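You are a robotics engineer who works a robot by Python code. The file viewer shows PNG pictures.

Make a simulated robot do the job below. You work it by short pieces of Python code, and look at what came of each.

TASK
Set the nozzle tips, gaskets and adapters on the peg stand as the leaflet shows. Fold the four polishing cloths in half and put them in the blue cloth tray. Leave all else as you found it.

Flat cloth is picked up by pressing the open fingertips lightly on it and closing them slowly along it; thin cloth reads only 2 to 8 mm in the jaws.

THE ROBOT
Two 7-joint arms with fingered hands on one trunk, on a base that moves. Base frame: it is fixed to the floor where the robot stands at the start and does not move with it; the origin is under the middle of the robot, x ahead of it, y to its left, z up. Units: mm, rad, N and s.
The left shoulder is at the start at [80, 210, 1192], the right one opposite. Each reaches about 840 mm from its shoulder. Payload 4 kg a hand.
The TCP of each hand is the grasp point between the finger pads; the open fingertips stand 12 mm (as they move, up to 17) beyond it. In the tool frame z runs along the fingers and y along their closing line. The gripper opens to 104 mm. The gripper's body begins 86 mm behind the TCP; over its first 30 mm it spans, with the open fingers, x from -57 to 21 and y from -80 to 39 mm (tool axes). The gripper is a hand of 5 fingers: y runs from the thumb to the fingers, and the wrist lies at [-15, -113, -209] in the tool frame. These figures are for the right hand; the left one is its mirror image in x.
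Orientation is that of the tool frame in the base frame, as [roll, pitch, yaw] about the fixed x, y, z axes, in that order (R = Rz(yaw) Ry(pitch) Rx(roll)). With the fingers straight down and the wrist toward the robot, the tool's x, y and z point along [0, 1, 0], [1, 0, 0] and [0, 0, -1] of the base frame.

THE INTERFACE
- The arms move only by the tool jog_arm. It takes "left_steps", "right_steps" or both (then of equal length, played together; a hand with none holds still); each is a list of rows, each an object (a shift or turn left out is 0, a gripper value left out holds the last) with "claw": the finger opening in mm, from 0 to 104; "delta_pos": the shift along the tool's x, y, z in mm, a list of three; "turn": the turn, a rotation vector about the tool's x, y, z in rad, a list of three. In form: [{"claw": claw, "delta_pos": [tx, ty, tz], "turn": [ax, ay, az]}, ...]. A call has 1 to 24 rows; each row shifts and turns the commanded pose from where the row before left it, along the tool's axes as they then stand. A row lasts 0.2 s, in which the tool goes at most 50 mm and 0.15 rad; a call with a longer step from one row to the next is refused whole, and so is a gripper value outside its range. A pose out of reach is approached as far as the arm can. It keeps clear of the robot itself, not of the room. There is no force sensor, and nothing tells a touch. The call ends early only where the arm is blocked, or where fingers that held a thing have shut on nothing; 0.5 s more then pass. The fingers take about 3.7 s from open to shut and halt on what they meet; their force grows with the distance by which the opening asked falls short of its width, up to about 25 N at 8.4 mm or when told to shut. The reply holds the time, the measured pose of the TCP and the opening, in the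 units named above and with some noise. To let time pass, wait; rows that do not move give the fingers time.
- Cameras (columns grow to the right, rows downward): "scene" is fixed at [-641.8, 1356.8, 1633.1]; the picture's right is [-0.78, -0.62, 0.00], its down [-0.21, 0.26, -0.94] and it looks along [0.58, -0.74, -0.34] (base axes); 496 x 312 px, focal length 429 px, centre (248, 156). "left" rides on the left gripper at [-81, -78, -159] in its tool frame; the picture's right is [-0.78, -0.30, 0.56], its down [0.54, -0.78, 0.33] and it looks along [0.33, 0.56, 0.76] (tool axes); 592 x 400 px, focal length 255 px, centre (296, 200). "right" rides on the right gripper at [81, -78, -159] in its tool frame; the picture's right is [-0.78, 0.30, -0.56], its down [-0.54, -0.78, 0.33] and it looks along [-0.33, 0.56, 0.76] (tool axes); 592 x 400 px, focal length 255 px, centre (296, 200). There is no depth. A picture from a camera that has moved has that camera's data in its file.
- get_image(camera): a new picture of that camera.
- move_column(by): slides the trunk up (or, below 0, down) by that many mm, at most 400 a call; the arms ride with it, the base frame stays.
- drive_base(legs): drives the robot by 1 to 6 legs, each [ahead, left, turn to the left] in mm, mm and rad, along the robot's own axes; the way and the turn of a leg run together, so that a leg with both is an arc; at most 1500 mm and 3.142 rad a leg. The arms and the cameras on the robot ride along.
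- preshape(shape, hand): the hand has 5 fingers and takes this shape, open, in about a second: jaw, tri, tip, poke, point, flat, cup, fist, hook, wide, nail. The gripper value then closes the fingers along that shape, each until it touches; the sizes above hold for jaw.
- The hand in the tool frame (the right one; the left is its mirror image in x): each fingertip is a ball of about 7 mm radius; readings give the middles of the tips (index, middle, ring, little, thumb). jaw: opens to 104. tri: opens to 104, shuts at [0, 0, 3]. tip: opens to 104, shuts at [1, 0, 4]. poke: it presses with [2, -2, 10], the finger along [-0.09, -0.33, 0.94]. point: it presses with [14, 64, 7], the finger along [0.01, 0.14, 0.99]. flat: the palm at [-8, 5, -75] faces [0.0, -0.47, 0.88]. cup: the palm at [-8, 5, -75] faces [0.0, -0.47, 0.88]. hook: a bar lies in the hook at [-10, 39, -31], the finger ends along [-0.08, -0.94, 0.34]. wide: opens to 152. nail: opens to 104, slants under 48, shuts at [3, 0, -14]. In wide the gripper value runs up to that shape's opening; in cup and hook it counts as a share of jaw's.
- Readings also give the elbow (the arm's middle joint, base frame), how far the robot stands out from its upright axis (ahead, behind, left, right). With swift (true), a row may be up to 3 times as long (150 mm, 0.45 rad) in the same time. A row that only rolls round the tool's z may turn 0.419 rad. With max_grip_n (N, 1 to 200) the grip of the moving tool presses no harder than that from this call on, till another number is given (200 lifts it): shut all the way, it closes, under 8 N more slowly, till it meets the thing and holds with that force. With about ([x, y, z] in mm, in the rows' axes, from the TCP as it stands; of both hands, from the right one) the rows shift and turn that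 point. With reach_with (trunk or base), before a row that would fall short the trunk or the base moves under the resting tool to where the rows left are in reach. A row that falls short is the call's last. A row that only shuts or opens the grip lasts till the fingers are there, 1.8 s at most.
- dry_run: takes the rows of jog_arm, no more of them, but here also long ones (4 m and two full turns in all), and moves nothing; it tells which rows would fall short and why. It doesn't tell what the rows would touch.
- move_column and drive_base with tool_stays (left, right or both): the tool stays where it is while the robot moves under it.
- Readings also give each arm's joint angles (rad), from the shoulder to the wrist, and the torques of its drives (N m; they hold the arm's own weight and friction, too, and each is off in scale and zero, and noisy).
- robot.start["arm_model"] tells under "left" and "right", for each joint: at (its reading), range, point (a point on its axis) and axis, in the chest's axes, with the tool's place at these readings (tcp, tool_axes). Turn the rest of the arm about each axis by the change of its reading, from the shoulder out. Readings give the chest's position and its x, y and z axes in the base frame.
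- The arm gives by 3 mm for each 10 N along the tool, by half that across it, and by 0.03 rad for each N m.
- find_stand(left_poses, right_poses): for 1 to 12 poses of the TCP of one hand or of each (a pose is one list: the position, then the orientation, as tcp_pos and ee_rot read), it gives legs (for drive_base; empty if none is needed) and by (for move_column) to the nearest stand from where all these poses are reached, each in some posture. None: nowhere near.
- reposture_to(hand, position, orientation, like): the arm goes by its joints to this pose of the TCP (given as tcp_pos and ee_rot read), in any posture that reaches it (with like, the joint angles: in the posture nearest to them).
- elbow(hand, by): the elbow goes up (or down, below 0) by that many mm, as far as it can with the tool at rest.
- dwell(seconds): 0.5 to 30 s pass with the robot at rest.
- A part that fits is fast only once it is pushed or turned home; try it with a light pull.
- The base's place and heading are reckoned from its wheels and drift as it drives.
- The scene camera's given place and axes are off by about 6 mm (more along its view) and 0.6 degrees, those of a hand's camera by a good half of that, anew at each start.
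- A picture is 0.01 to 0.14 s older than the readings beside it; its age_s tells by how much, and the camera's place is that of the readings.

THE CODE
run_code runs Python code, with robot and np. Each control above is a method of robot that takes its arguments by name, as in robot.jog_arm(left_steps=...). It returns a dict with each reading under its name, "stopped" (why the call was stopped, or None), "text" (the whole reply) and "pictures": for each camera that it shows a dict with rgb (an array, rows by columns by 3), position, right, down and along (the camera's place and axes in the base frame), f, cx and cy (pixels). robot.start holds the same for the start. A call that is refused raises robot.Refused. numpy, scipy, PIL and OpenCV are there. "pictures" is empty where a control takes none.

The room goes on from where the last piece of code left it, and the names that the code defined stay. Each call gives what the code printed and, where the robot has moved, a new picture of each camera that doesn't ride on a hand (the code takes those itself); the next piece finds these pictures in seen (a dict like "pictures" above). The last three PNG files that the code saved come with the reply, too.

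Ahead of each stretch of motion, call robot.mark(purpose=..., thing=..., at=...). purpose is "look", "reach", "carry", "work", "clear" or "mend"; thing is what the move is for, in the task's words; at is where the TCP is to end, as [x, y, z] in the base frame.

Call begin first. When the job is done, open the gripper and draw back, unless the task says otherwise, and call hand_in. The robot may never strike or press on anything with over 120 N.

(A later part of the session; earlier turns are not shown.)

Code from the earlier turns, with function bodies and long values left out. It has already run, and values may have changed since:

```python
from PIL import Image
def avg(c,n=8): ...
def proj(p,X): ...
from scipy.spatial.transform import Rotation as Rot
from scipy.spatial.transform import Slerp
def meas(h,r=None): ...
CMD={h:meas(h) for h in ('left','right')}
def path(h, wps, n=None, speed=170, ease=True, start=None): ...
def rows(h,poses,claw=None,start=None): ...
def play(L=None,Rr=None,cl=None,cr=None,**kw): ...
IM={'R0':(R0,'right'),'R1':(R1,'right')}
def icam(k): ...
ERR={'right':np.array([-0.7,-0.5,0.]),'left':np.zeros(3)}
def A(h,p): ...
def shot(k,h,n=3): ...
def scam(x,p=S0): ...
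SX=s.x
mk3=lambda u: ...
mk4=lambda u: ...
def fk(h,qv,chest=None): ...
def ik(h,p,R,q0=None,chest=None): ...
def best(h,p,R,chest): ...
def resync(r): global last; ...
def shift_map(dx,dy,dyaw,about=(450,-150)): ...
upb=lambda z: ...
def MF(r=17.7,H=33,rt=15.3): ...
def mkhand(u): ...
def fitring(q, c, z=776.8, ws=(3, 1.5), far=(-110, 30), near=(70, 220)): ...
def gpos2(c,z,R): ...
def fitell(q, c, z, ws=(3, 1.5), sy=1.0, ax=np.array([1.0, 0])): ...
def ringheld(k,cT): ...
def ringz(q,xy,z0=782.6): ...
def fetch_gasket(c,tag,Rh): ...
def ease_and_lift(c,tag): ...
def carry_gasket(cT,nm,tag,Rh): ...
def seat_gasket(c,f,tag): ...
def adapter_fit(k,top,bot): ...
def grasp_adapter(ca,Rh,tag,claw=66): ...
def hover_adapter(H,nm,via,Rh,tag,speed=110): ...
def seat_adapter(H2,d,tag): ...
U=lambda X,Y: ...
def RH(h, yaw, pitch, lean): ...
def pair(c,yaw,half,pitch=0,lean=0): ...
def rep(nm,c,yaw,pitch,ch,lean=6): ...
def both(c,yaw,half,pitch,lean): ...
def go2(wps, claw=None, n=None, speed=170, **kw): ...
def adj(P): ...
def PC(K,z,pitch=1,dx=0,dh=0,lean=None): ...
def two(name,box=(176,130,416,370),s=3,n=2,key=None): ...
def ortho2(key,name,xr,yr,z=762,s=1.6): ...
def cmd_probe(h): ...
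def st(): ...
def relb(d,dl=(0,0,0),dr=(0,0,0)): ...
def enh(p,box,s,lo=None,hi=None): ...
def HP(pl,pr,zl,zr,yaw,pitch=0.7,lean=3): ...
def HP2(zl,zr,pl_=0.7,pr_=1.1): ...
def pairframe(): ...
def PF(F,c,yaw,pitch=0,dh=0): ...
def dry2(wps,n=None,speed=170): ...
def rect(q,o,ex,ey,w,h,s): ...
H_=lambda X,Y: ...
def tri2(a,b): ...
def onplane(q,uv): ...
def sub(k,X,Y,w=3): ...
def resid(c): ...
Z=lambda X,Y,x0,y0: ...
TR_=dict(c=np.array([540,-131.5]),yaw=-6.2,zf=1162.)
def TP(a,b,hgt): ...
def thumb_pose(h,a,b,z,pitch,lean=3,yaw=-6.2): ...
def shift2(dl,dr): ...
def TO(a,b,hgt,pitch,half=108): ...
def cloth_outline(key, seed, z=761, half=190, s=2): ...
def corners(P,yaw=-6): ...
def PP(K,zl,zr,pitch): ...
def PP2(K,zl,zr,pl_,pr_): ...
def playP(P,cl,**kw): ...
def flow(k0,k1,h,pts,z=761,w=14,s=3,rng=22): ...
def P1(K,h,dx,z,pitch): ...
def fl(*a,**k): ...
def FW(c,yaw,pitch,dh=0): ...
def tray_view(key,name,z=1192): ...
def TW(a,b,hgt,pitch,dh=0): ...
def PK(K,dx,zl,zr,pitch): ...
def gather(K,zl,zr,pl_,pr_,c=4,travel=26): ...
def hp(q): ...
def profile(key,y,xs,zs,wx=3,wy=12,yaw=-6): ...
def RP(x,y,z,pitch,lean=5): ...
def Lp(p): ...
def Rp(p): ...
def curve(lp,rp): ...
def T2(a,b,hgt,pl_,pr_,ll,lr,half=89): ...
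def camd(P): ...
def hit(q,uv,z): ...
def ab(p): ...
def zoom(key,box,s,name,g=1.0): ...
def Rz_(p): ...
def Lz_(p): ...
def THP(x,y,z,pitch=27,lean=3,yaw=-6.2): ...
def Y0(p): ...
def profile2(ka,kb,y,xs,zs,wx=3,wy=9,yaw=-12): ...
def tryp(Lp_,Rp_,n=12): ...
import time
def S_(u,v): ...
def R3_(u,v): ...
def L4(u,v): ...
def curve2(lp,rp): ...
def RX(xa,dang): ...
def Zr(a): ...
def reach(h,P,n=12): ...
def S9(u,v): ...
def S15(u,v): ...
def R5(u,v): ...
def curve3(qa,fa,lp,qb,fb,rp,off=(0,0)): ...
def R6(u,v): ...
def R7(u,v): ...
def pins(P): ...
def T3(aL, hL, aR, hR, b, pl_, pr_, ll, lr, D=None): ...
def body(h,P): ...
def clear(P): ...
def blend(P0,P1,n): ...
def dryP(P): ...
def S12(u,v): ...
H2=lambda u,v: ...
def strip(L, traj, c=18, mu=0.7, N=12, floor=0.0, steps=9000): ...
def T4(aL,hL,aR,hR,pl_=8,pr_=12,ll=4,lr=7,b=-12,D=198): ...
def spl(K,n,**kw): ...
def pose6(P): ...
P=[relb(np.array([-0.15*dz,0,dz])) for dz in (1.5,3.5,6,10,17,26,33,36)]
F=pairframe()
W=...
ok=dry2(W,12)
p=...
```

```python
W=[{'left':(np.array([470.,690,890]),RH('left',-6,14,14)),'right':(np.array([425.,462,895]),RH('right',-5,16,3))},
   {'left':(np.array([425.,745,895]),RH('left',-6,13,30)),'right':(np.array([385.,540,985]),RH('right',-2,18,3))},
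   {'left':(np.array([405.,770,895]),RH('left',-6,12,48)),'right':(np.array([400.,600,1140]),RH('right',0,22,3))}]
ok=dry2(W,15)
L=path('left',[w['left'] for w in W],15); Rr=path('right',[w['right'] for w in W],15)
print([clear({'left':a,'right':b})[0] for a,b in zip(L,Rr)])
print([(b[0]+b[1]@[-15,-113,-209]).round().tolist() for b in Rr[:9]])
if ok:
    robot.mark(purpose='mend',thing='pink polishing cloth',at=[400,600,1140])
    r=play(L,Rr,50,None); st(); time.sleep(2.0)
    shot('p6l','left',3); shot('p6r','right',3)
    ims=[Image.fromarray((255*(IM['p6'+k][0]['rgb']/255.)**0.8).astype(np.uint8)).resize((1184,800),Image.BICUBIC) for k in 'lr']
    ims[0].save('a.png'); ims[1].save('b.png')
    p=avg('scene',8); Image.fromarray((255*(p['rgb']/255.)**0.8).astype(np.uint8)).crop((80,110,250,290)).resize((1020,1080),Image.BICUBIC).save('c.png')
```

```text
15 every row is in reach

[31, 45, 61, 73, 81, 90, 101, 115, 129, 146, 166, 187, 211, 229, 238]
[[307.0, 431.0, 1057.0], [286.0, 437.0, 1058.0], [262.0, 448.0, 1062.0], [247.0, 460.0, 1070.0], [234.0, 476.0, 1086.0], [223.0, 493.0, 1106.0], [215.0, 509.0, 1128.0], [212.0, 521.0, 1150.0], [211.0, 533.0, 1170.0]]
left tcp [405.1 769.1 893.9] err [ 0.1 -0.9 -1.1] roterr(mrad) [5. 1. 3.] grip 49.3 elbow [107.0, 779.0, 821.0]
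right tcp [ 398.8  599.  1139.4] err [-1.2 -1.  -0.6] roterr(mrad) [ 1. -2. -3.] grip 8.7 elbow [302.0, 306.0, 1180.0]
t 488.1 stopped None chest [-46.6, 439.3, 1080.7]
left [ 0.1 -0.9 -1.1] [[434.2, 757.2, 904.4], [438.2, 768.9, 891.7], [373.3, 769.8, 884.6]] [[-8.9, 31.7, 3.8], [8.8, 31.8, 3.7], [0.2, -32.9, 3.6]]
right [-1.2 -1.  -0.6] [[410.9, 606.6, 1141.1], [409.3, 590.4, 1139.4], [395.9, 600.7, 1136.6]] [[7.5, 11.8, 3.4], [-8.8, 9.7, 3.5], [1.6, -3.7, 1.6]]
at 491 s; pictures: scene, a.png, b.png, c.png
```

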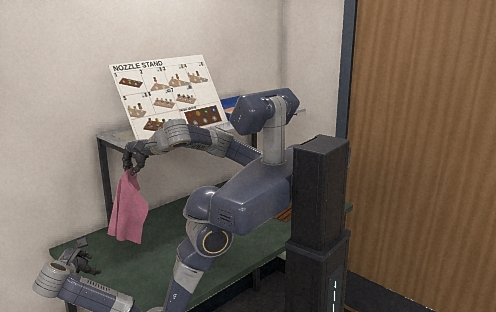

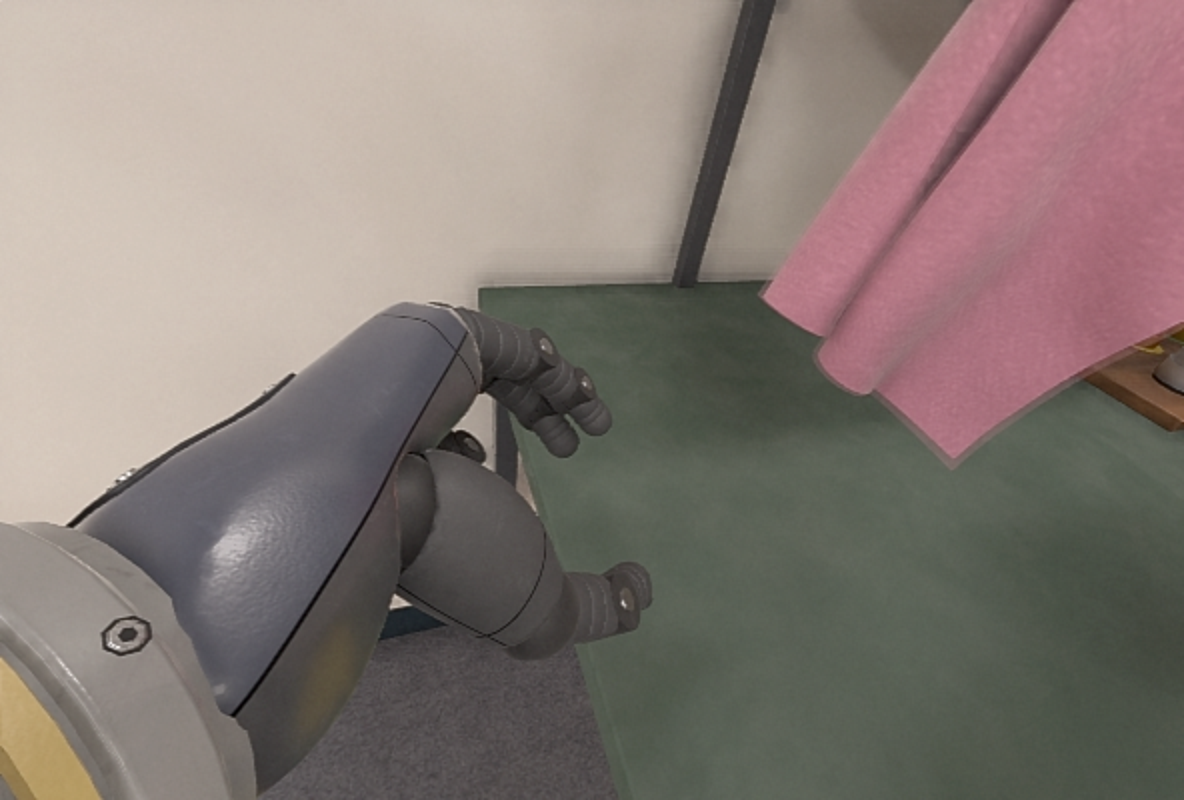

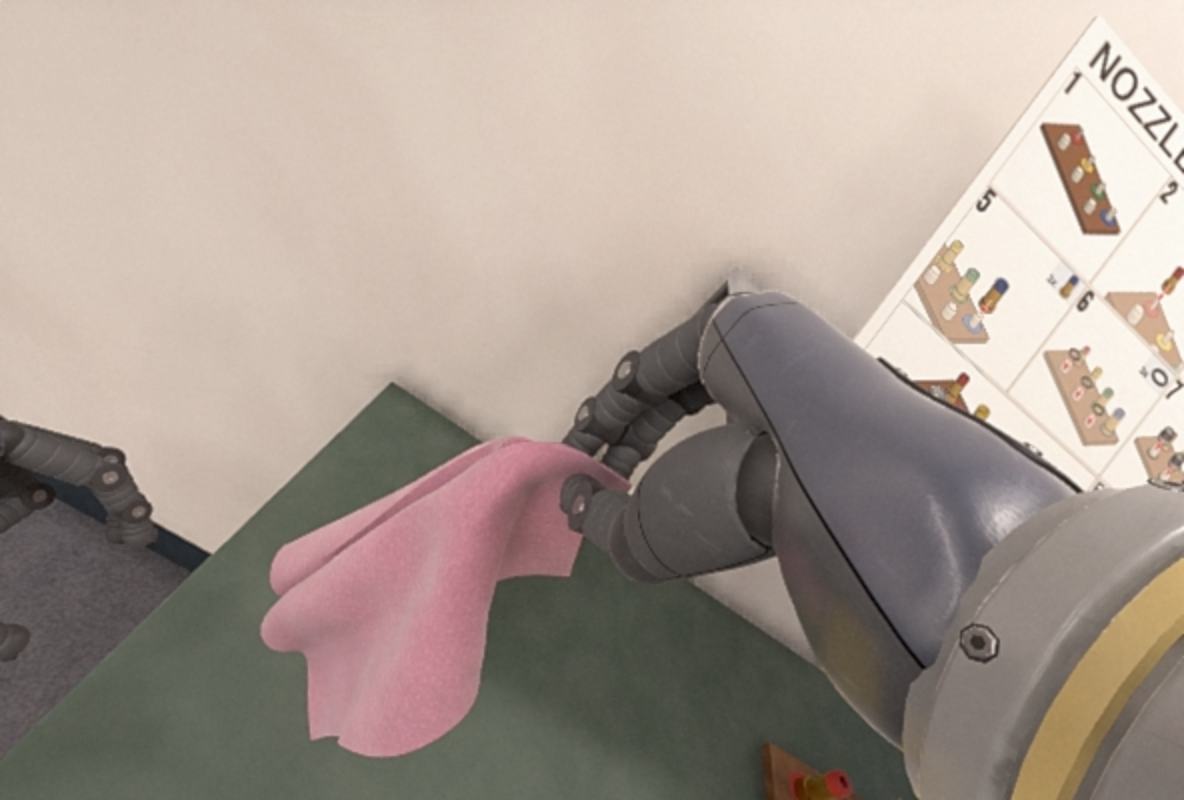

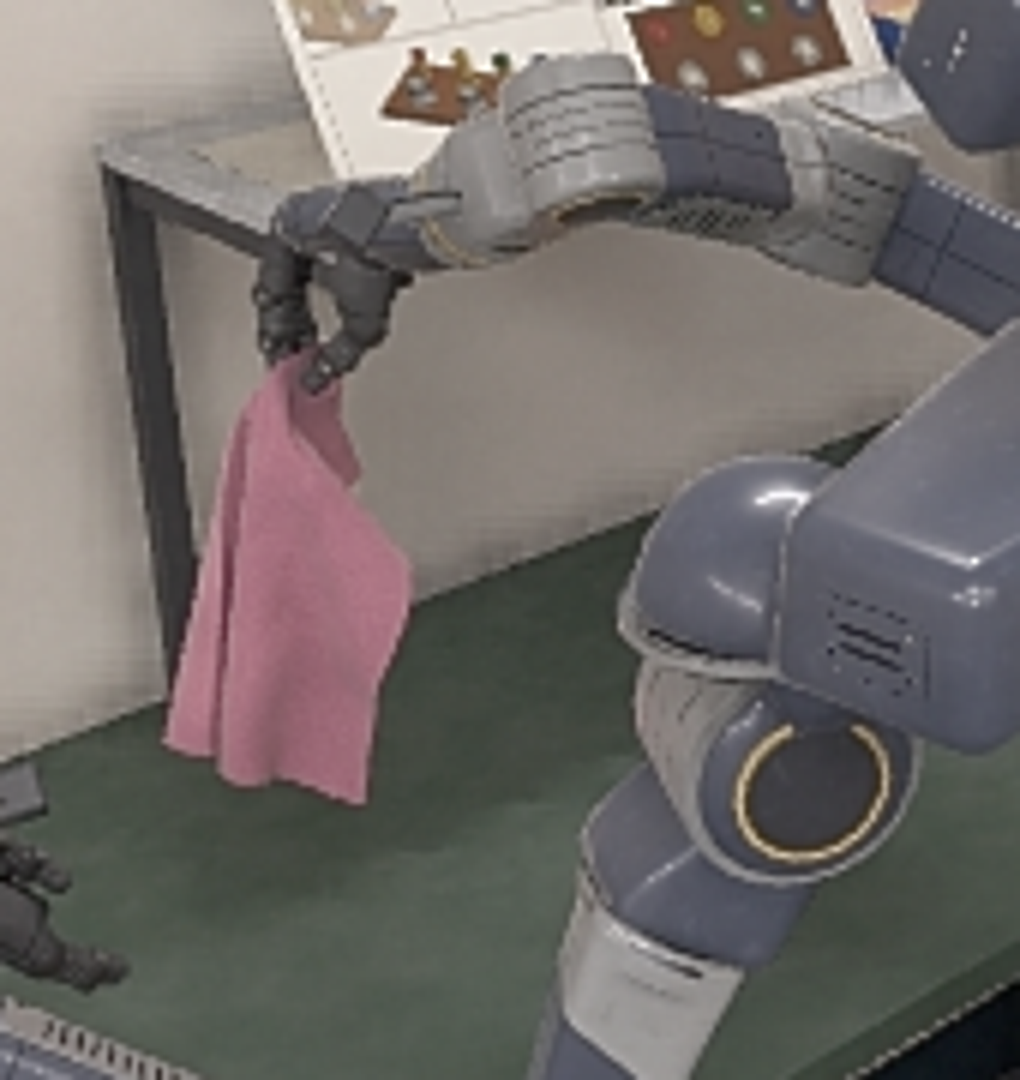

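```python
robot.mark(purpose='carry',thing='pink polishing cloth',at=[400,600,1519])
r=robot.move_column(by=379); resync(r); print(r['left_elbow'],r['right_elbow'],r['right_grip_width']); time.sleep(2.5)
shot('p7l','left',4); shot('p7r','right',4)
ims=[Image.fromarray((255*(IM['p7'+k][0]['rgb']/255.)**0.8).astype(np.uint8)) for k in 'lr']
ims[0].crop((340,0,592,270)).resize((252*4,270*4),Image.BICUBIC).save('a.png'); ims[1].crop((100,190,340,400)).resize((240*5,210*5),Image.BICUBIC).save('b.png')
p=avg('scene',8); Image.fromarray((255*(p['rgb']/255.)**0.8).astype(np.uint8)).crop((60,0,210,160)).resize((1050,1120),Image.BICUBIC).save('c.png')
```

```text
base [-50.8, 443.1, -0.004] stopped None L [405.2, 769.5, 1272.3] [2.834, 0.814, 1.241] R [399.8, 599.8, 1518.2] [2.755, -0.05, 1.588] chest [-45.5, 440.1, 1459.3]
[105.0, 779.0, 1199.0] [302.0, 307.0, 1559.0] 8.7
at 497 s; pictures: scene, a.png, b.png, c.png
```

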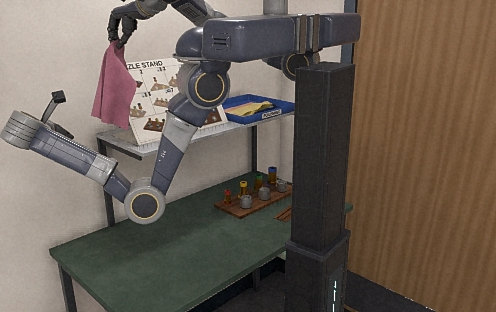

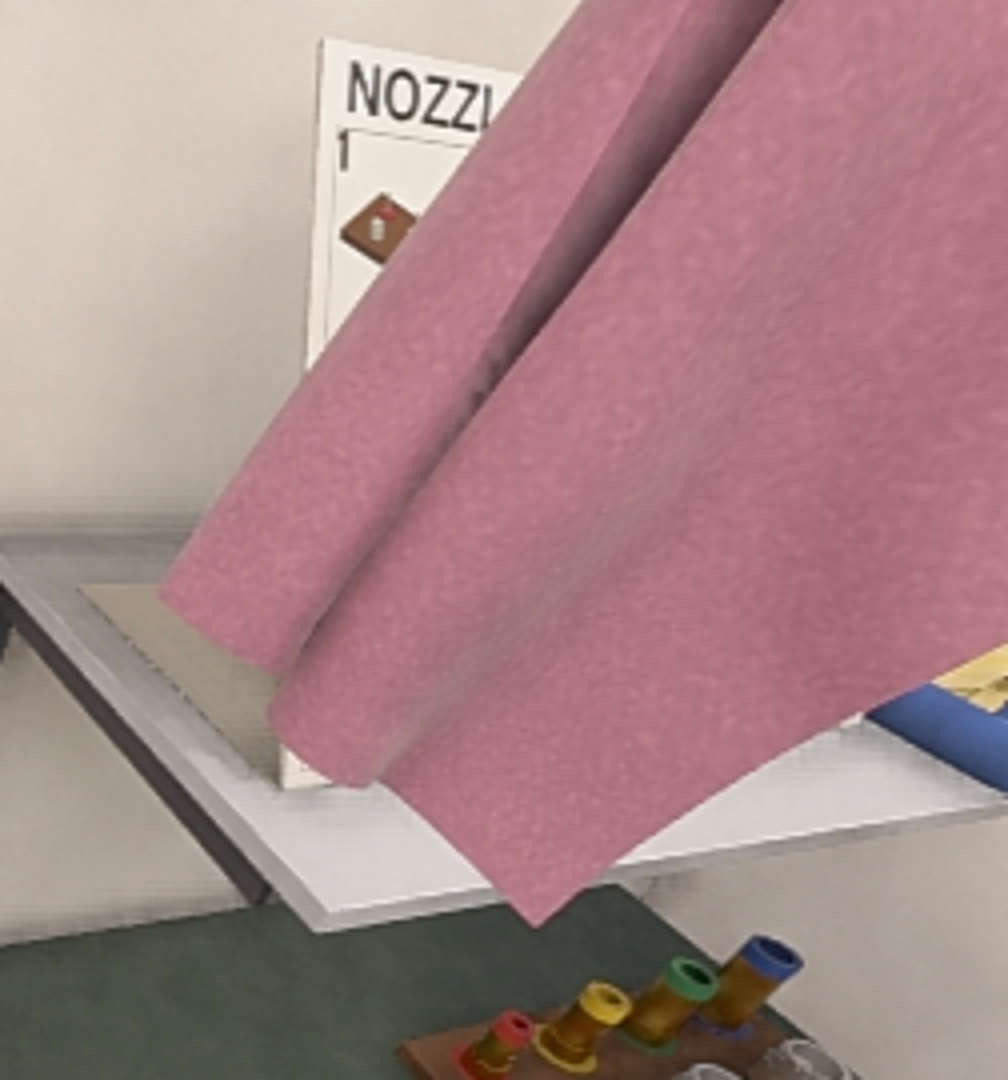

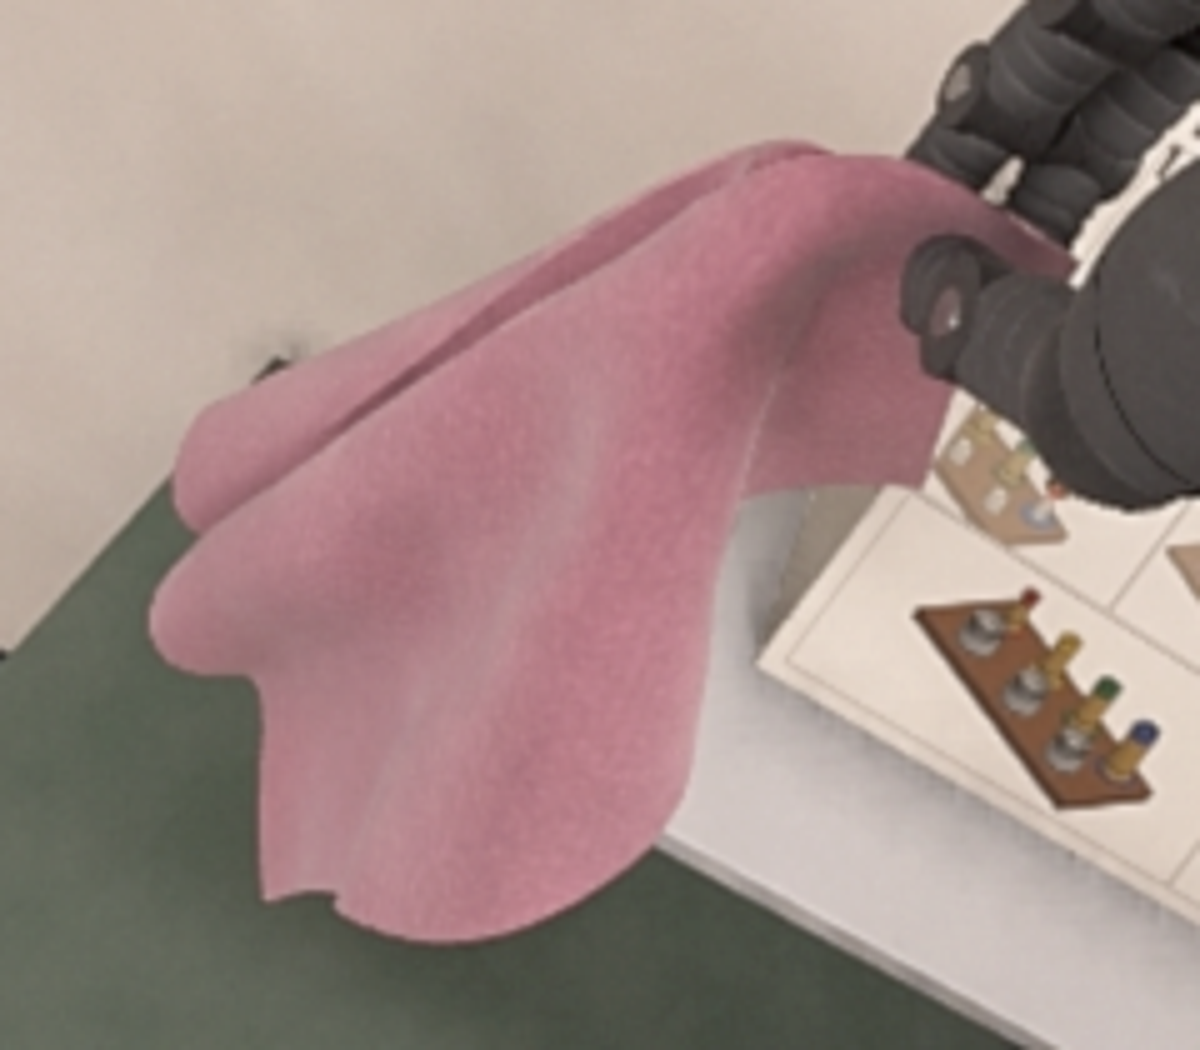

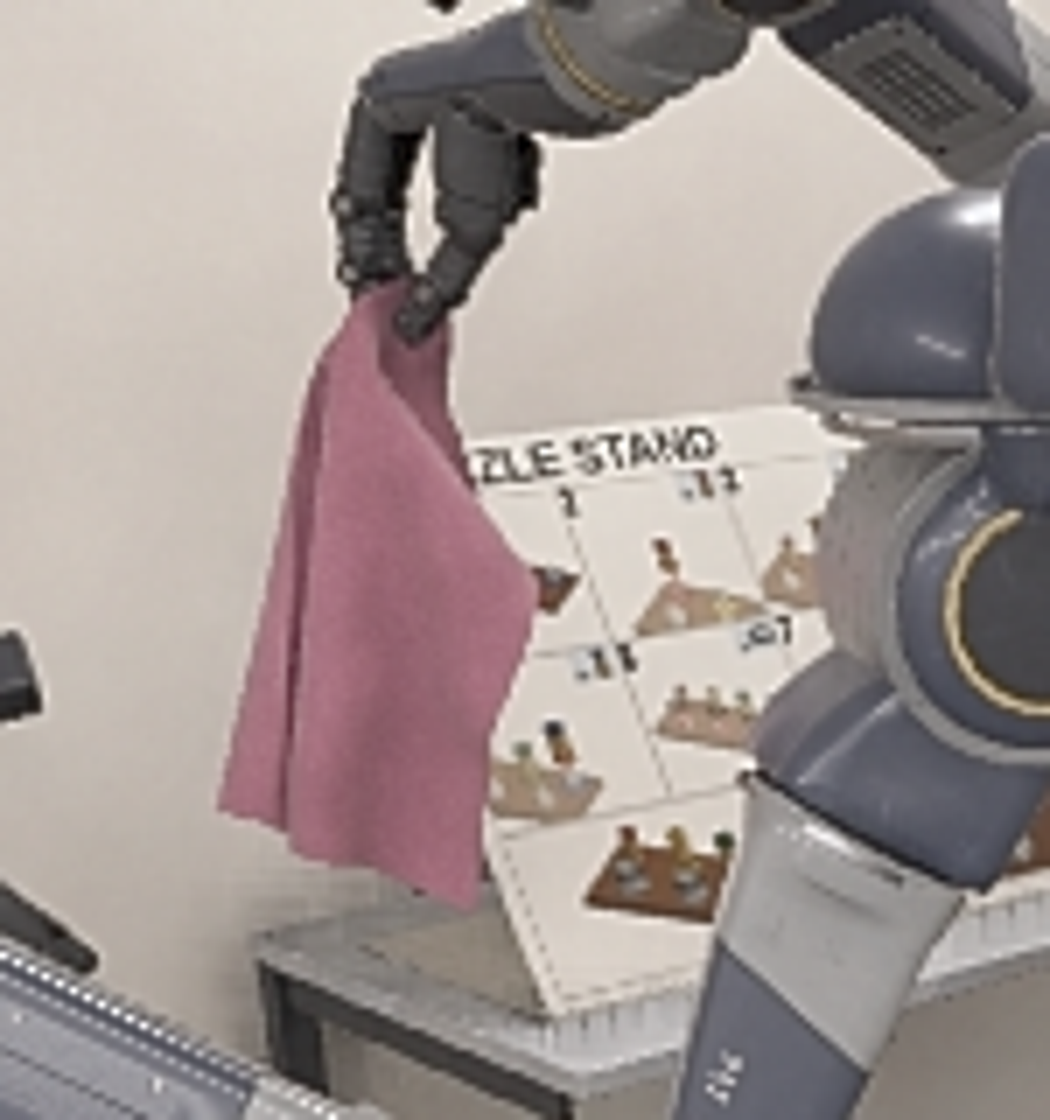

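```python
ql,qr=icam('p7l'),icam('p7r'); sc=scam(SX,p)
fL=lambda u,v: np.array([340+u/4-.375,v/4-.375]); fR=lambda u,v: np.array([100+u/5-.4,190+v/5-.4]); fS=lambda u,v: np.array([60+u/7-.43,v/7-.43])
Cn=tri2((ql,fL(536,929)),(qr,fR(265,903))); print('corner',Cn, 'scene resid',proj(sc,Cn[0][None])[0]-fS(474,912))
off7=proj(sc,Cn[0][None])[0]-fS(474,912)
print('bottom edge'); B_=curve3(qr,fR,[(265,903),(260,800),(262,700),(250,675),(190,672),(150,620)],ql,fL,[(500,892),(450,842),(400,792),(382,778)])
print('via scene'); B2=curve3(sc,fS,[(474,912),(420,890),(365,868),(320,862),(292,848)],ql,fL,[(500,892),(450,842),(400,792),(382,778)],off7)
print('near edge'); N_=curve3(sc,fS,[(474,912),(480,850),(487,760),(505,700),(535,610)],ql,fL,[(580,888),(650,838),(740,778),(860,712),(1000,645)],off7)
print('R1 end',tri2((ql,fL(268,715)),(qr,fR(150,620)))[0],'R2 end',tri2((ql,fL(158,597)),(qr,fR(178,470)))[0])
```

```text
corner (array([ 367.39,  621.71, 1281.74]), [array([-0.3, -0.3]), array([-0.1,  0.3])]) scene resid [ 3.44 -2.48]
bottom edge
   (500, 892) [262. 851.] [ 374.9  627.8 1287. ] 0.0
   (450, 842) [260. 778.] [ 385.6  636.1 1294. ] 0.3
   (400, 792) [262. 706.] [ 396.6  643.7 1300.6] 0.3
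   (382, 778) [253. 682.] [ 399.5  648.  1303.1] 0.0
via scene
   (500, 892) [474. 912.] [ 380.3  612.3 1277.4] 0.2
   (450, 842) [474. 912.] [ 401.9  596.6 1270.1] 0.2
   (400, 792) [474. 912.] [ 428.7  577.  1261. ] 0.3
   (382, 778) [465. 908.] [ 435.   577.3 1261.5] 0.0
near edge
   (580, 888) [477. 883.] [ 366.3  619.6 1294. ] 0.0
   (650, 838) [480. 845.] [ 363.   618.5 1310.5] 0.0
   (740, 778) [484. 803.] [ 358.5  618.1 1328.8] 0.2
   (860, 712) [487. 761.] [ 351.8  619.3 1347.8] 0.2
   (1000, 645) [498. 722.] [ 345.2  616.8 1364.1] 0.2
R1 end [ 405.29  676.17 1314.52] R2 end [ 430.64  689.08 1327.77]
at 497 s; pictures: none, as the robot has not moved
```

```python
pR0,RR0=CMD['right']; pin0=pR0+RR0@[0,3,3]
cn=np.array([367.4,621.7,1281.7]); ev=np.array([-0.19,-0.075,0.98]); ev/=np.linalg.norm(ev); bv=np.array([0.69,0.56,0.46]); zv=bv-ev*(bv@ev); zv/=np.linalg.norm(zv)
pp=cn+19*bv/np.linalg.norm(bv)+15*ev; print(pp,zv)
def plan1(xy,dy):
    Z=Zr(dy); PR=(np.r_[xy,pR0[2]],Z@RR0); x=-Z@ev; z=Z@zv; R=np.stack([x,np.cross(z,x),z],1); q=PR[0]+Z@(pp-pR0)
    return PR,(q-4*z,R)
for xy in [(400,600),(430,560),(400,520),(440,500)]:
    for dy in (-40,-55,-70):
        PR,PL=plan1(xy,dy); pre=(PL[0]-70*PL[1][:,2],PL[1])
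        t=robot.dry_run(left_steps=rows('left',path('left',[pre],12)+[PL]),right_steps=rows('right',path('right',[PR],12)+[PR]))['text'].split('left fingertips')[0]
        print(xy,dy,PL[0].round(),'wrist',(PL[0]+PL[1]@[15,-113,-209]).round(),clear({'left':PL,'right':PR}),t[:110].replace('\n',' '))
```

```text
[ 377.65  631.21 1305.12] [0.77 0.6  0.2 ]
(400, 600) -40 [ 399.  638. 1304.] wrist [ 192.  532. 1255.] (188, (7, 7)) left hand would fall short: row 10, 11, 12, 13 (row 10: the arm would meet the robot's body; short by 6.0 mm a
(400, 600) -55 [ 409.  637. 1304.] wrist [ 182.  588. 1255.] (188, (7, 7)) right hand would fall short: row 3, 4, 5, 6, 7, 8, 9, 10, 11, 12, 13 (row 3: the arm would meet the robot's bo
(400, 600) -70 [ 419.  634. 1304.] wrist [ 186.  645. 1255.] (188, (7, 7)) right hand would fall short: row 3, 4, 5, 6, 7, 8, 9, 10, 11, 12, 13 (row 3: the arm would meet the robot's bo
(430, 560) -40 [ 429.  598. 1304.] wrist [ 222.  492. 1255.] (188, (7, 7)) left hand would fall short: row 10, 11, 12, 13 (row 10: the arm would meet the robot's body; short by 12.0 mm 
(430, 560) -55 [ 439.  597. 1304.] wrist [ 212.  548. 1255.] (188, (7, 7)) left hand would fall short: row 12 (row 12: the arm would meet the robot's body; short by 4.0 mm and 0.035 rad
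(430, 560) -70 [ 449.  594. 1304.] wrist [ 216.  605. 1255.] (188, (7, 7)) right hand would fall short: row 3, 4, 5, 6, 7, 8, 9, 10, 11, 12, 13 (row 3: the arm would meet the robot's bo
(400, 520) -40 [ 399.  558. 1304.] wrist [ 192.  452. 1255.] (188, (7, 7)) left hand would fall short: row 9, 10, 11, 12, 13 (row 9: the arm would meet the robot's body; short by 15.0 m
(400, 520) -55 [ 409.  557. 1304.] wrist [ 182.  508. 1255.] (188, (7, 7)) left hand would fall short: row 10, 11, 12, 13 (row 10: the arm would meet the robot's body; short by 9.0 mm a
(400, 520) -70 [ 419.  554. 1304.] wrist [ 186.  565. 1255.] (188, (7, 7)) right hand would fall short: row 3, 4, 5, 6, 7, 8, 9, 10, 11, 12, 13 (row 3: the arm would meet the robot's bo
(440, 500) -40 [ 439.  538. 1304.] wrist [ 232.  432. 1255.] (188, (7, 7)) left hand would fall short: row 9, 10, 11, 12, 13 (row 9: the arm would meet the robot's body; short by 12.0 m
(440, 500) -55 [ 449.  537. 1304.] wrist [ 222.  488. 1255.] (188, (7, 7)) left hand would fall short: row 10, 11, 12, 13 (row 10: the arm would meet the robot's body; short by 5.0 mm a
(440, 500) -70 [ 459.  534. 1304.] wrist [ 226.  545. 1255.] (188, (7, 7)) right hand would fall short: row 3, 4, 5, 6, 7, 8, 9, 10, 11, 12, 13 (row 3: the arm would meet the robot's bo
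at 497 s; pictures: scene
```

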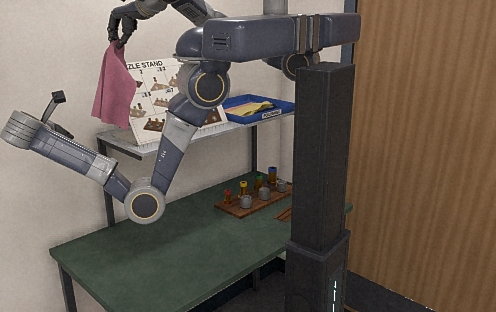

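```python
relc=lambda q: CMD['right'][1].T@(q-CMD['right'][0]); REL=dict(pp=relc(pp),cn=relc(cn),ev=RR0.T@ev,zv=RR0.T@zv)
robot.mark(purpose='carry',thing='pink polishing cloth',at=[320,180,1518])
r=robot.drive_base(legs=[[-78,-435,0.004]]); resync(r); print(r['left_elbow'],r['right_elbow'],r['right_grip_width'])
pR0,RR0=CMD['right']; pp=pR0+RR0@REL['pp']; ev=RR0@REL['ev']; zv=RR0@REL['zv']
for xy in [(410,40),(410,-20),(430,-40),(390,80)]:
    for dy in (-40,-55,-70):
        PR,PL=plan1(xy,dy); pre=(PL[0]-70*PL[1][:,2],PL[1])
        t=robot.dry_run(left_steps=rows('left',path('left',[pre],12)+[PL]),right_steps=rows('right',path('right',[PR],12)+[PR]))['text'].split('left fingertips')[0]
        print(xy,dy,PL[0].round(),'wrist',(PL[0]+PL[1]@[15,-113,-209]).round(),t[:130].replace('\n',' '))
shot('p8l','left',2); shot('p8r','right',2); tray_view('p8','a.png')
```

```text
base [-121.8, 7.8, -0.004] stopped None L [328.9, 345.7, 1272.0] [2.835, 0.818, 1.246] R [323.7, 176.1, 1517.3] [2.755, -0.047, 1.592] chest [-120.9, 13.7, 1460.1]
[28.0, 351.0, 1200.0] [230.0, -104.0, 1528.0] 8.7
(410, 40) -40 [ 409.   78. 1303.] wrist [ 202.  -30. 1255.] right hand would fall short: row 4, 5, 6, 7, 8, 9, 10, 11, 12, 13 (row 4: the arm would meet the robot's body; short by 7.0 mm and
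(410, 40) -55 [ 419.   77. 1303.] wrist [ 191.   27. 1255.] right hand would fall short: row 3, 4, 5, 6, 7, 8, 9, 10, 11, 12, 13 (row 3: the arm would meet the robot's body; short by 7.0 mm 
(410, 40) -70 [ 428.   73. 1303.] wrist [ 195.   84. 1255.] right hand would fall short: row 3, 4, 5, 6, 7, 8, 9, 10, 11, 12, 13 (row 3: the arm would meet the robot's body; short by 15.0 mm
(410, -20) -40 [ 409.   18. 1303.] wrist [ 202.  -90. 1255.] right hand would fall short: row 4, 5, 6, 7, 8, 9, 10, 11, 12, 13 (row 4: the arm would meet the robot's body; short by 15.0 mm an
(410, -20) -55 [ 419.   17. 1303.] wrist [ 191.  -33. 1255.] left hand would fall short: row 10, 11, 12, 13 (row 10: the arm would meet the robot's body; short by 27.0 mm and 0.122 rad; anoth
(410, -20) -70 [ 428.   13. 1303.] wrist [ 195.   24. 1255.] right hand would fall short: row 3, 4, 5, 6, 7, 8, 9, 10, 11, 12, 13 (row 3: the arm would meet the robot's body; short by 20.0 mm
(430, -40) -40 [ 429.   -2. 1303.] wrist [ 222. -110. 1255.] left hand would fall short: row 9, 10, 11, 12, 13 (row 9: the arm would meet the robot's body; short by 34.0 mm and 0.175 rad; ano
(430, -40) -55 [ 439.   -3. 1303.] wrist [ 211.  -53. 1255.] right hand would fall short: row 3, 4, 5, 6, 7, 8, 9, 10, 11, 12, 13 (row 3: the arm would meet the robot's body; short by 9.0 mm 
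(430, -40) -70 [ 448.   -7. 1303.] wrist [ 215.    4. 1255.] right hand would fall short: row 3, 4, 5, 6, 7, 8, 9, 10, 11, 12, 13 (row 3: the arm would meet the robot's body; short by 19.0 mm
(390, 80) -40 [ 389.  118. 1303.] wrist [ 182.   10. 1255.] right hand would fall short: row 4, 5, 6, 7, 8, 9, 10, 11, 12, 13 (row 4: the arm would meet the robot's body; short by 9.0 mm and
(390, 80) -55 [ 399.  117. 1303.] wrist [ 171.   67. 1255.] right hand would fall short: row 3, 4, 5, 6, 7, 8, 9, 10, 11, 12, 13 (row 3: the arm would meet the robot's body; short by 7.0 mm 
(390, 80) -70 [ 408.  113. 1303.] wrist [ 175.  124. 1255.] right hand would fall short: row 3, 4, 5, 6, 7, 8, 9, 10, 11, 12, 13 (row 3: the arm would meet the robot's body; short by 11.0 mm
at 507 s; pictures: scene, a.png
```

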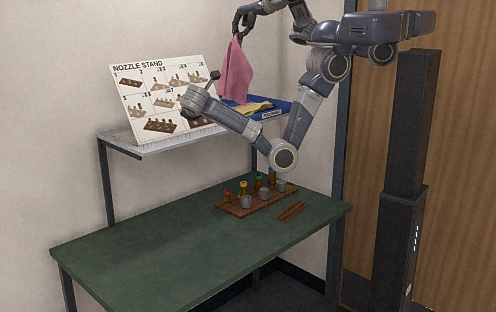

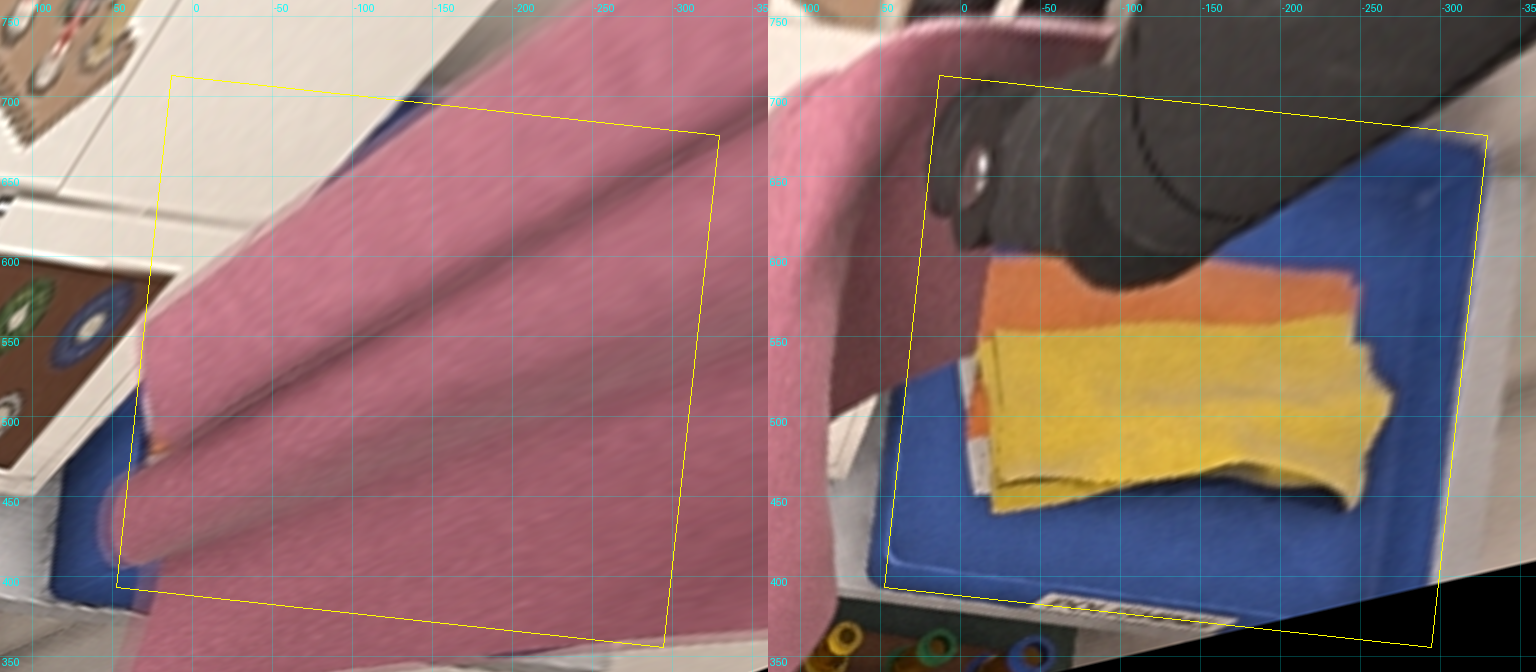

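```python
TR_['c']=np.array([534.,-134.])
def plan2(xyz,dy,mis=0,tilt=0):
    Z=Zr(dy); PR=(np.array(xyz,float),Z@RR0); x=-Z@ev; z=Z@zv; R=np.stack([x,np.cross(z,x),z],1)
    R=Rot.from_rotvec(-x*np.radians(-mis)).as_matrix()@R; R=R@Rot.from_euler('y',tilt,degrees=True).as_matrix()
    q=PR[0]+Z@(pp-pR0); return PR,(q-4*R[:,2],R)
def ok1(h,wps,n=14):
    t=robot.dry_run(**{h+'_steps':rows(h,path(h,wps,n))})['text']; return 'ok' if 'every row is in reach' in t else t.split('fingertips')[0][22:200].replace('\n',' ')
for xyz in [(400,90,1460),(400,130,1470),(420,60,1470),(390,170,1480)]:
    for dy in (-25,-40,-55):
        PR,_=plan2(xyz,dy); print(xyz,dy,'R',ok1('right',[PR]))
for xyz in [(400,90,1460),(400,150,1470)]:
    for dy,mis in ((-25,25),(-25,40),(-40,15),(-40,30),(-55,15)):
        PR,PL=plan2(xyz,dy,mis); pre=(PL[0]-60*PL[1][:,2],PL[1]); print(xyz,dy,mis,PL[0].round(),PL[1][:,2].round(2),'L',ok1('left',[pre,PL]))
```

```text
(400, 90, 1460) -25 R ok
(400, 90, 1460) -40 R short: row 6, 7, 8, 9, 10, 11, 12, 13 (row 6: the arm would meet the robot's body; short by 7.0 mm and 0.035 rad; another posture of the arm reaches the last pose; with reach_wit
(400, 90, 1460) -55 R short: row 4, 5, 6, 7, 8, 9, 10, 11, 12, 13, 14 (row 4: the arm would meet the robot's body; short by 8.0 mm and 0.052 rad; another posture of the arm reaches the last pose; with
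(400, 130, 1470) -25 R ok
(400, 130, 1470) -40 R short: row 6, 7, 8, 9, 10, 11, 12, 13 (row 6: the arm would meet the robot's body; short by 7.0 mm and 0.052 rad; another posture of the arm reaches the last pose; with reach_wit
(400, 130, 1470) -55 R short: row 4, 5, 6, 7, 8, 9, 10, 11, 12, 13 (row 4: the arm would meet the robot's body; short by 7.0 mm and 0.07 rad; another posture of the arm reaches the last pose; with reac
(420, 60, 1470) -25 R ok
(420, 60, 1470) -40 R short: row 7, 8, 9, 10, 11, 12, 13, 14 (row 7: the arm would meet the robot's body; short by 11.0 mm and 0.052 rad; another posture of the arm reaches the last pose; with reach_w
(420, 60, 1470) -55 R short: row 4, 5, 6, 7, 8, 9, 10, 11, 12, 13, 14 (row 4: the arm would meet the robot's body; short by 6.0 mm and 0.035 rad; another posture of the arm reaches the last pose; with
(390, 170, 1480) -25 R ok
(390, 170, 1480) -40 R short: row 5, 6, 7, 8, 9, 10, 11, 12, 13 (row 5: the arm would meet the robot's body; short by 3.0 mm and 0.035 rad; another posture of the arm reaches the last pose; with reach_
(390, 170, 1480) -55 R short: row 4, 5, 6, 7, 8, 9, 10, 11, 12, 13 (row 4: the arm would meet the robot's body; short by 6.0 mm and 0.087 rad; no clear posture reaches the last pose from here; it does 
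(400, 90, 1460) -25 25 [ 389.  128. 1246.] [ 0.96 -0.21  0.2 ] L ok
(400, 90, 1460) -25 40 [ 389.  129. 1246.] [ 0.87 -0.45  0.19] L ok
(400, 90, 1460) -40 15 [ 399.  129. 1246.] [ 0.94 -0.29  0.2 ] L ok
(400, 90, 1460) -40 30 [ 399.  130. 1246.] [ 0.83 -0.52  0.2 ] L ok
(400, 90, 1460) -55 15 [ 409.  128. 1246.] [ 0.83 -0.52  0.2 ] L ok
(400, 150, 1470) -25 25 [ 389.  188. 1256.] [ 0.96 -0.21  0.2 ] L ok
(400, 150, 1470) -25 40 [ 389.  189. 1256.] [ 0.87 -0.45  0.19] L ok
(400, 150, 1470) -40 15 [ 399.  189. 1256.] [ 0.94 -0.29  0.2 ] L ok
(400, 150, 1470) -40 30 [ 399.  190. 1256.] [ 0.83 -0.52  0.2 ] L ok
(400, 150, 1470) -55 15 [ 409.  188. 1256.] [ 0.83 -0.52  0.2 ] L ok
at 507 s; pictures: scene
```

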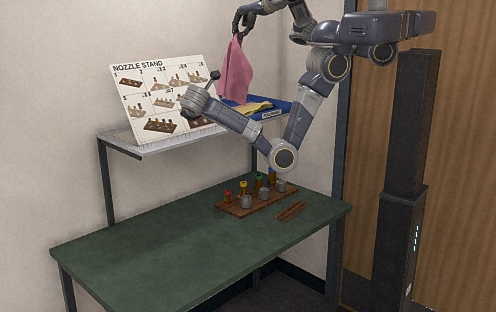

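```python
for mis in (10,16,22,28):
    PR,PL=plan2((405,165,1500),-25,mis); pre=(PL[0]-60*PL[1][:,2],PL[1])
    Lp_=path('left',[(np.array([315.,275,1275]),Slerp([0,1],Rot.from_matrix([CMD['left'][1],PL[1]]))(0.5).as_matrix()),pre],14); Rp_=path('right',[PR],14)
    t=robot.dry_run(left_steps=rows('left',Lp_+[PL]),right_steps=rows('right',Rp_+[PR]))['text']; print(mis,PL[0].round(),PL[1][:,2].round(2),t[:120].replace('\n',' '))
    if 'every row is in reach' in t: break
if 'every row is in reach' in t:
    robot.mark(purpose='reach',thing='pink polishing cloth',at=pre[0].round().tolist())
    r=play(Lp_,Rp_,44,None); st(); time.sleep(3)
    shot('p9l','left',3); shot('p9r','right',3)
    ims=[Image.fromarray((255*(IM['p9'+k][0]['rgb']/255.)**0.8).astype(np.uint8)).resize((1184,800),Image.BICUBIC) for k in 'lr']
    ims[0].save('a.png'); ims[1].save('b.png')
    p=avg('scene',8); Image.fromarray((255*(p['rgb']/255.)**0.8).astype(np.uint8)).crop((160,0,310,150)).resize((1050,1050),Image.BICUBIC).save('c.png')
```

```text
10 [ 394.  202. 1286.] [0.98 0.05 0.2 ] every row is in reach left fingertips at the last pose, as now bent (base frame): [[393.0, 231.0, 1296.0], [397.0, 231.0
Traceback (most recent call last):
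  File "code242", line 8, in <module>
    r=play(Lp_,Rp_,44,None); st(); time.sleep(3)
  File "code9", line 49, in play
    r=robot.jog_arm(**a,**kw)
Refused: row 4 steps farther than a row can; nothing moved
at 507 s; pictures: scene
```

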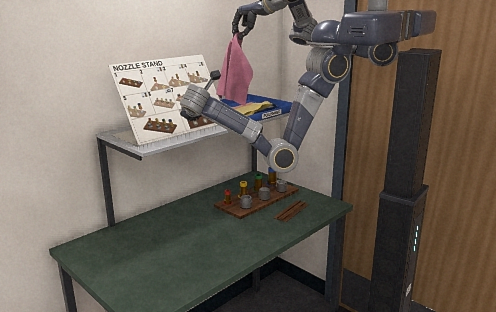

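```python
PR,PL=plan2((405,165,1500),-25,12); pre=(PL[0]-55*PL[1][:,2],PL[1])
Lp_=path('left',[(np.array([318.,280,1275]),Slerp([0,1],Rot.from_matrix([CMD['left'][1],PL[1]]))(0.5).as_matrix()),pre],18); Rp_=path('right',[PR],12); Rp_+=[Rp_[-1]]*6
print(max(np.linalg.norm(x['turn']) for x in rows('left',Lp_)))
t=robot.dry_run(left_steps=rows('left',Lp_+[PL]),right_steps=rows('right',Rp_+[PR]))['text']; print(t[:60])
if 'every row is in reach' in t:
    robot.mark(purpose='reach',thing='pink polishing cloth',at=pre[0].round().tolist())
    r=play(Lp_,Rp_,44,None); st(); time.sleep(3)
    shot('p9l','left',3); shot('p9r','right',3)
    ims=[Image.fromarray((255*(IM['p9'+k][0]['rgb']/255.)**0.8).astype(np.uint8)).resize((1184,800),Image.BICUBIC) for k in 'lr']
    ims[0].save('a.png'); ims[1].save('b.png')
    p=avg('scene',8); Image.fromarray((255*(p['rgb']/255.)**0.8).astype(np.uint8)).crop((160,0,310,150)).resize((1050,1050),Image.BICUBIC).save('c.png')
```

```text
0.11180080545327031
every row is in reach
left fingertips at the last pose, as n
left tcp [ 338.4  198.  1275.4] err [-1.62 -3.16  0.51] roterr(mrad) [ 7. -4. -3.] grip 44.1 elbow [-95.0, -58.0, 1352.0]
right tcp [ 402.8  162.  1501. ] err [-2.2 -3.   1. ] roterr(mrad) [5. 4. 5.] grip 7.8 elbow [209.0, -62.0, 1534.0]
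t 512.1 stopped None chest [-122.4, 8.2, 1459.9]
left [-1.6 -3.2  0.5] [[340.2, 227.6, 1284.9], [343.4, 226.3, 1268.2], [342.6, 168.6, 1276.1]] [[-9.2, 29.5, 4.1], [7.9, 28.3, 3.8], [0.4, -29.5, 3.9]]
right [-2.2 -3.   1. ] [[417.0, 163.9, 1502.6], [408.7, 149.8, 1500.9], [400.5, 164.5, 1498.5]] [[7.5, 11.8, 3.4], [-8.8, 9.7, 3.5], [1.3, -3.8, 1.2]]
at 513 s; pictures: scene, a.png, b.png, c.png
```

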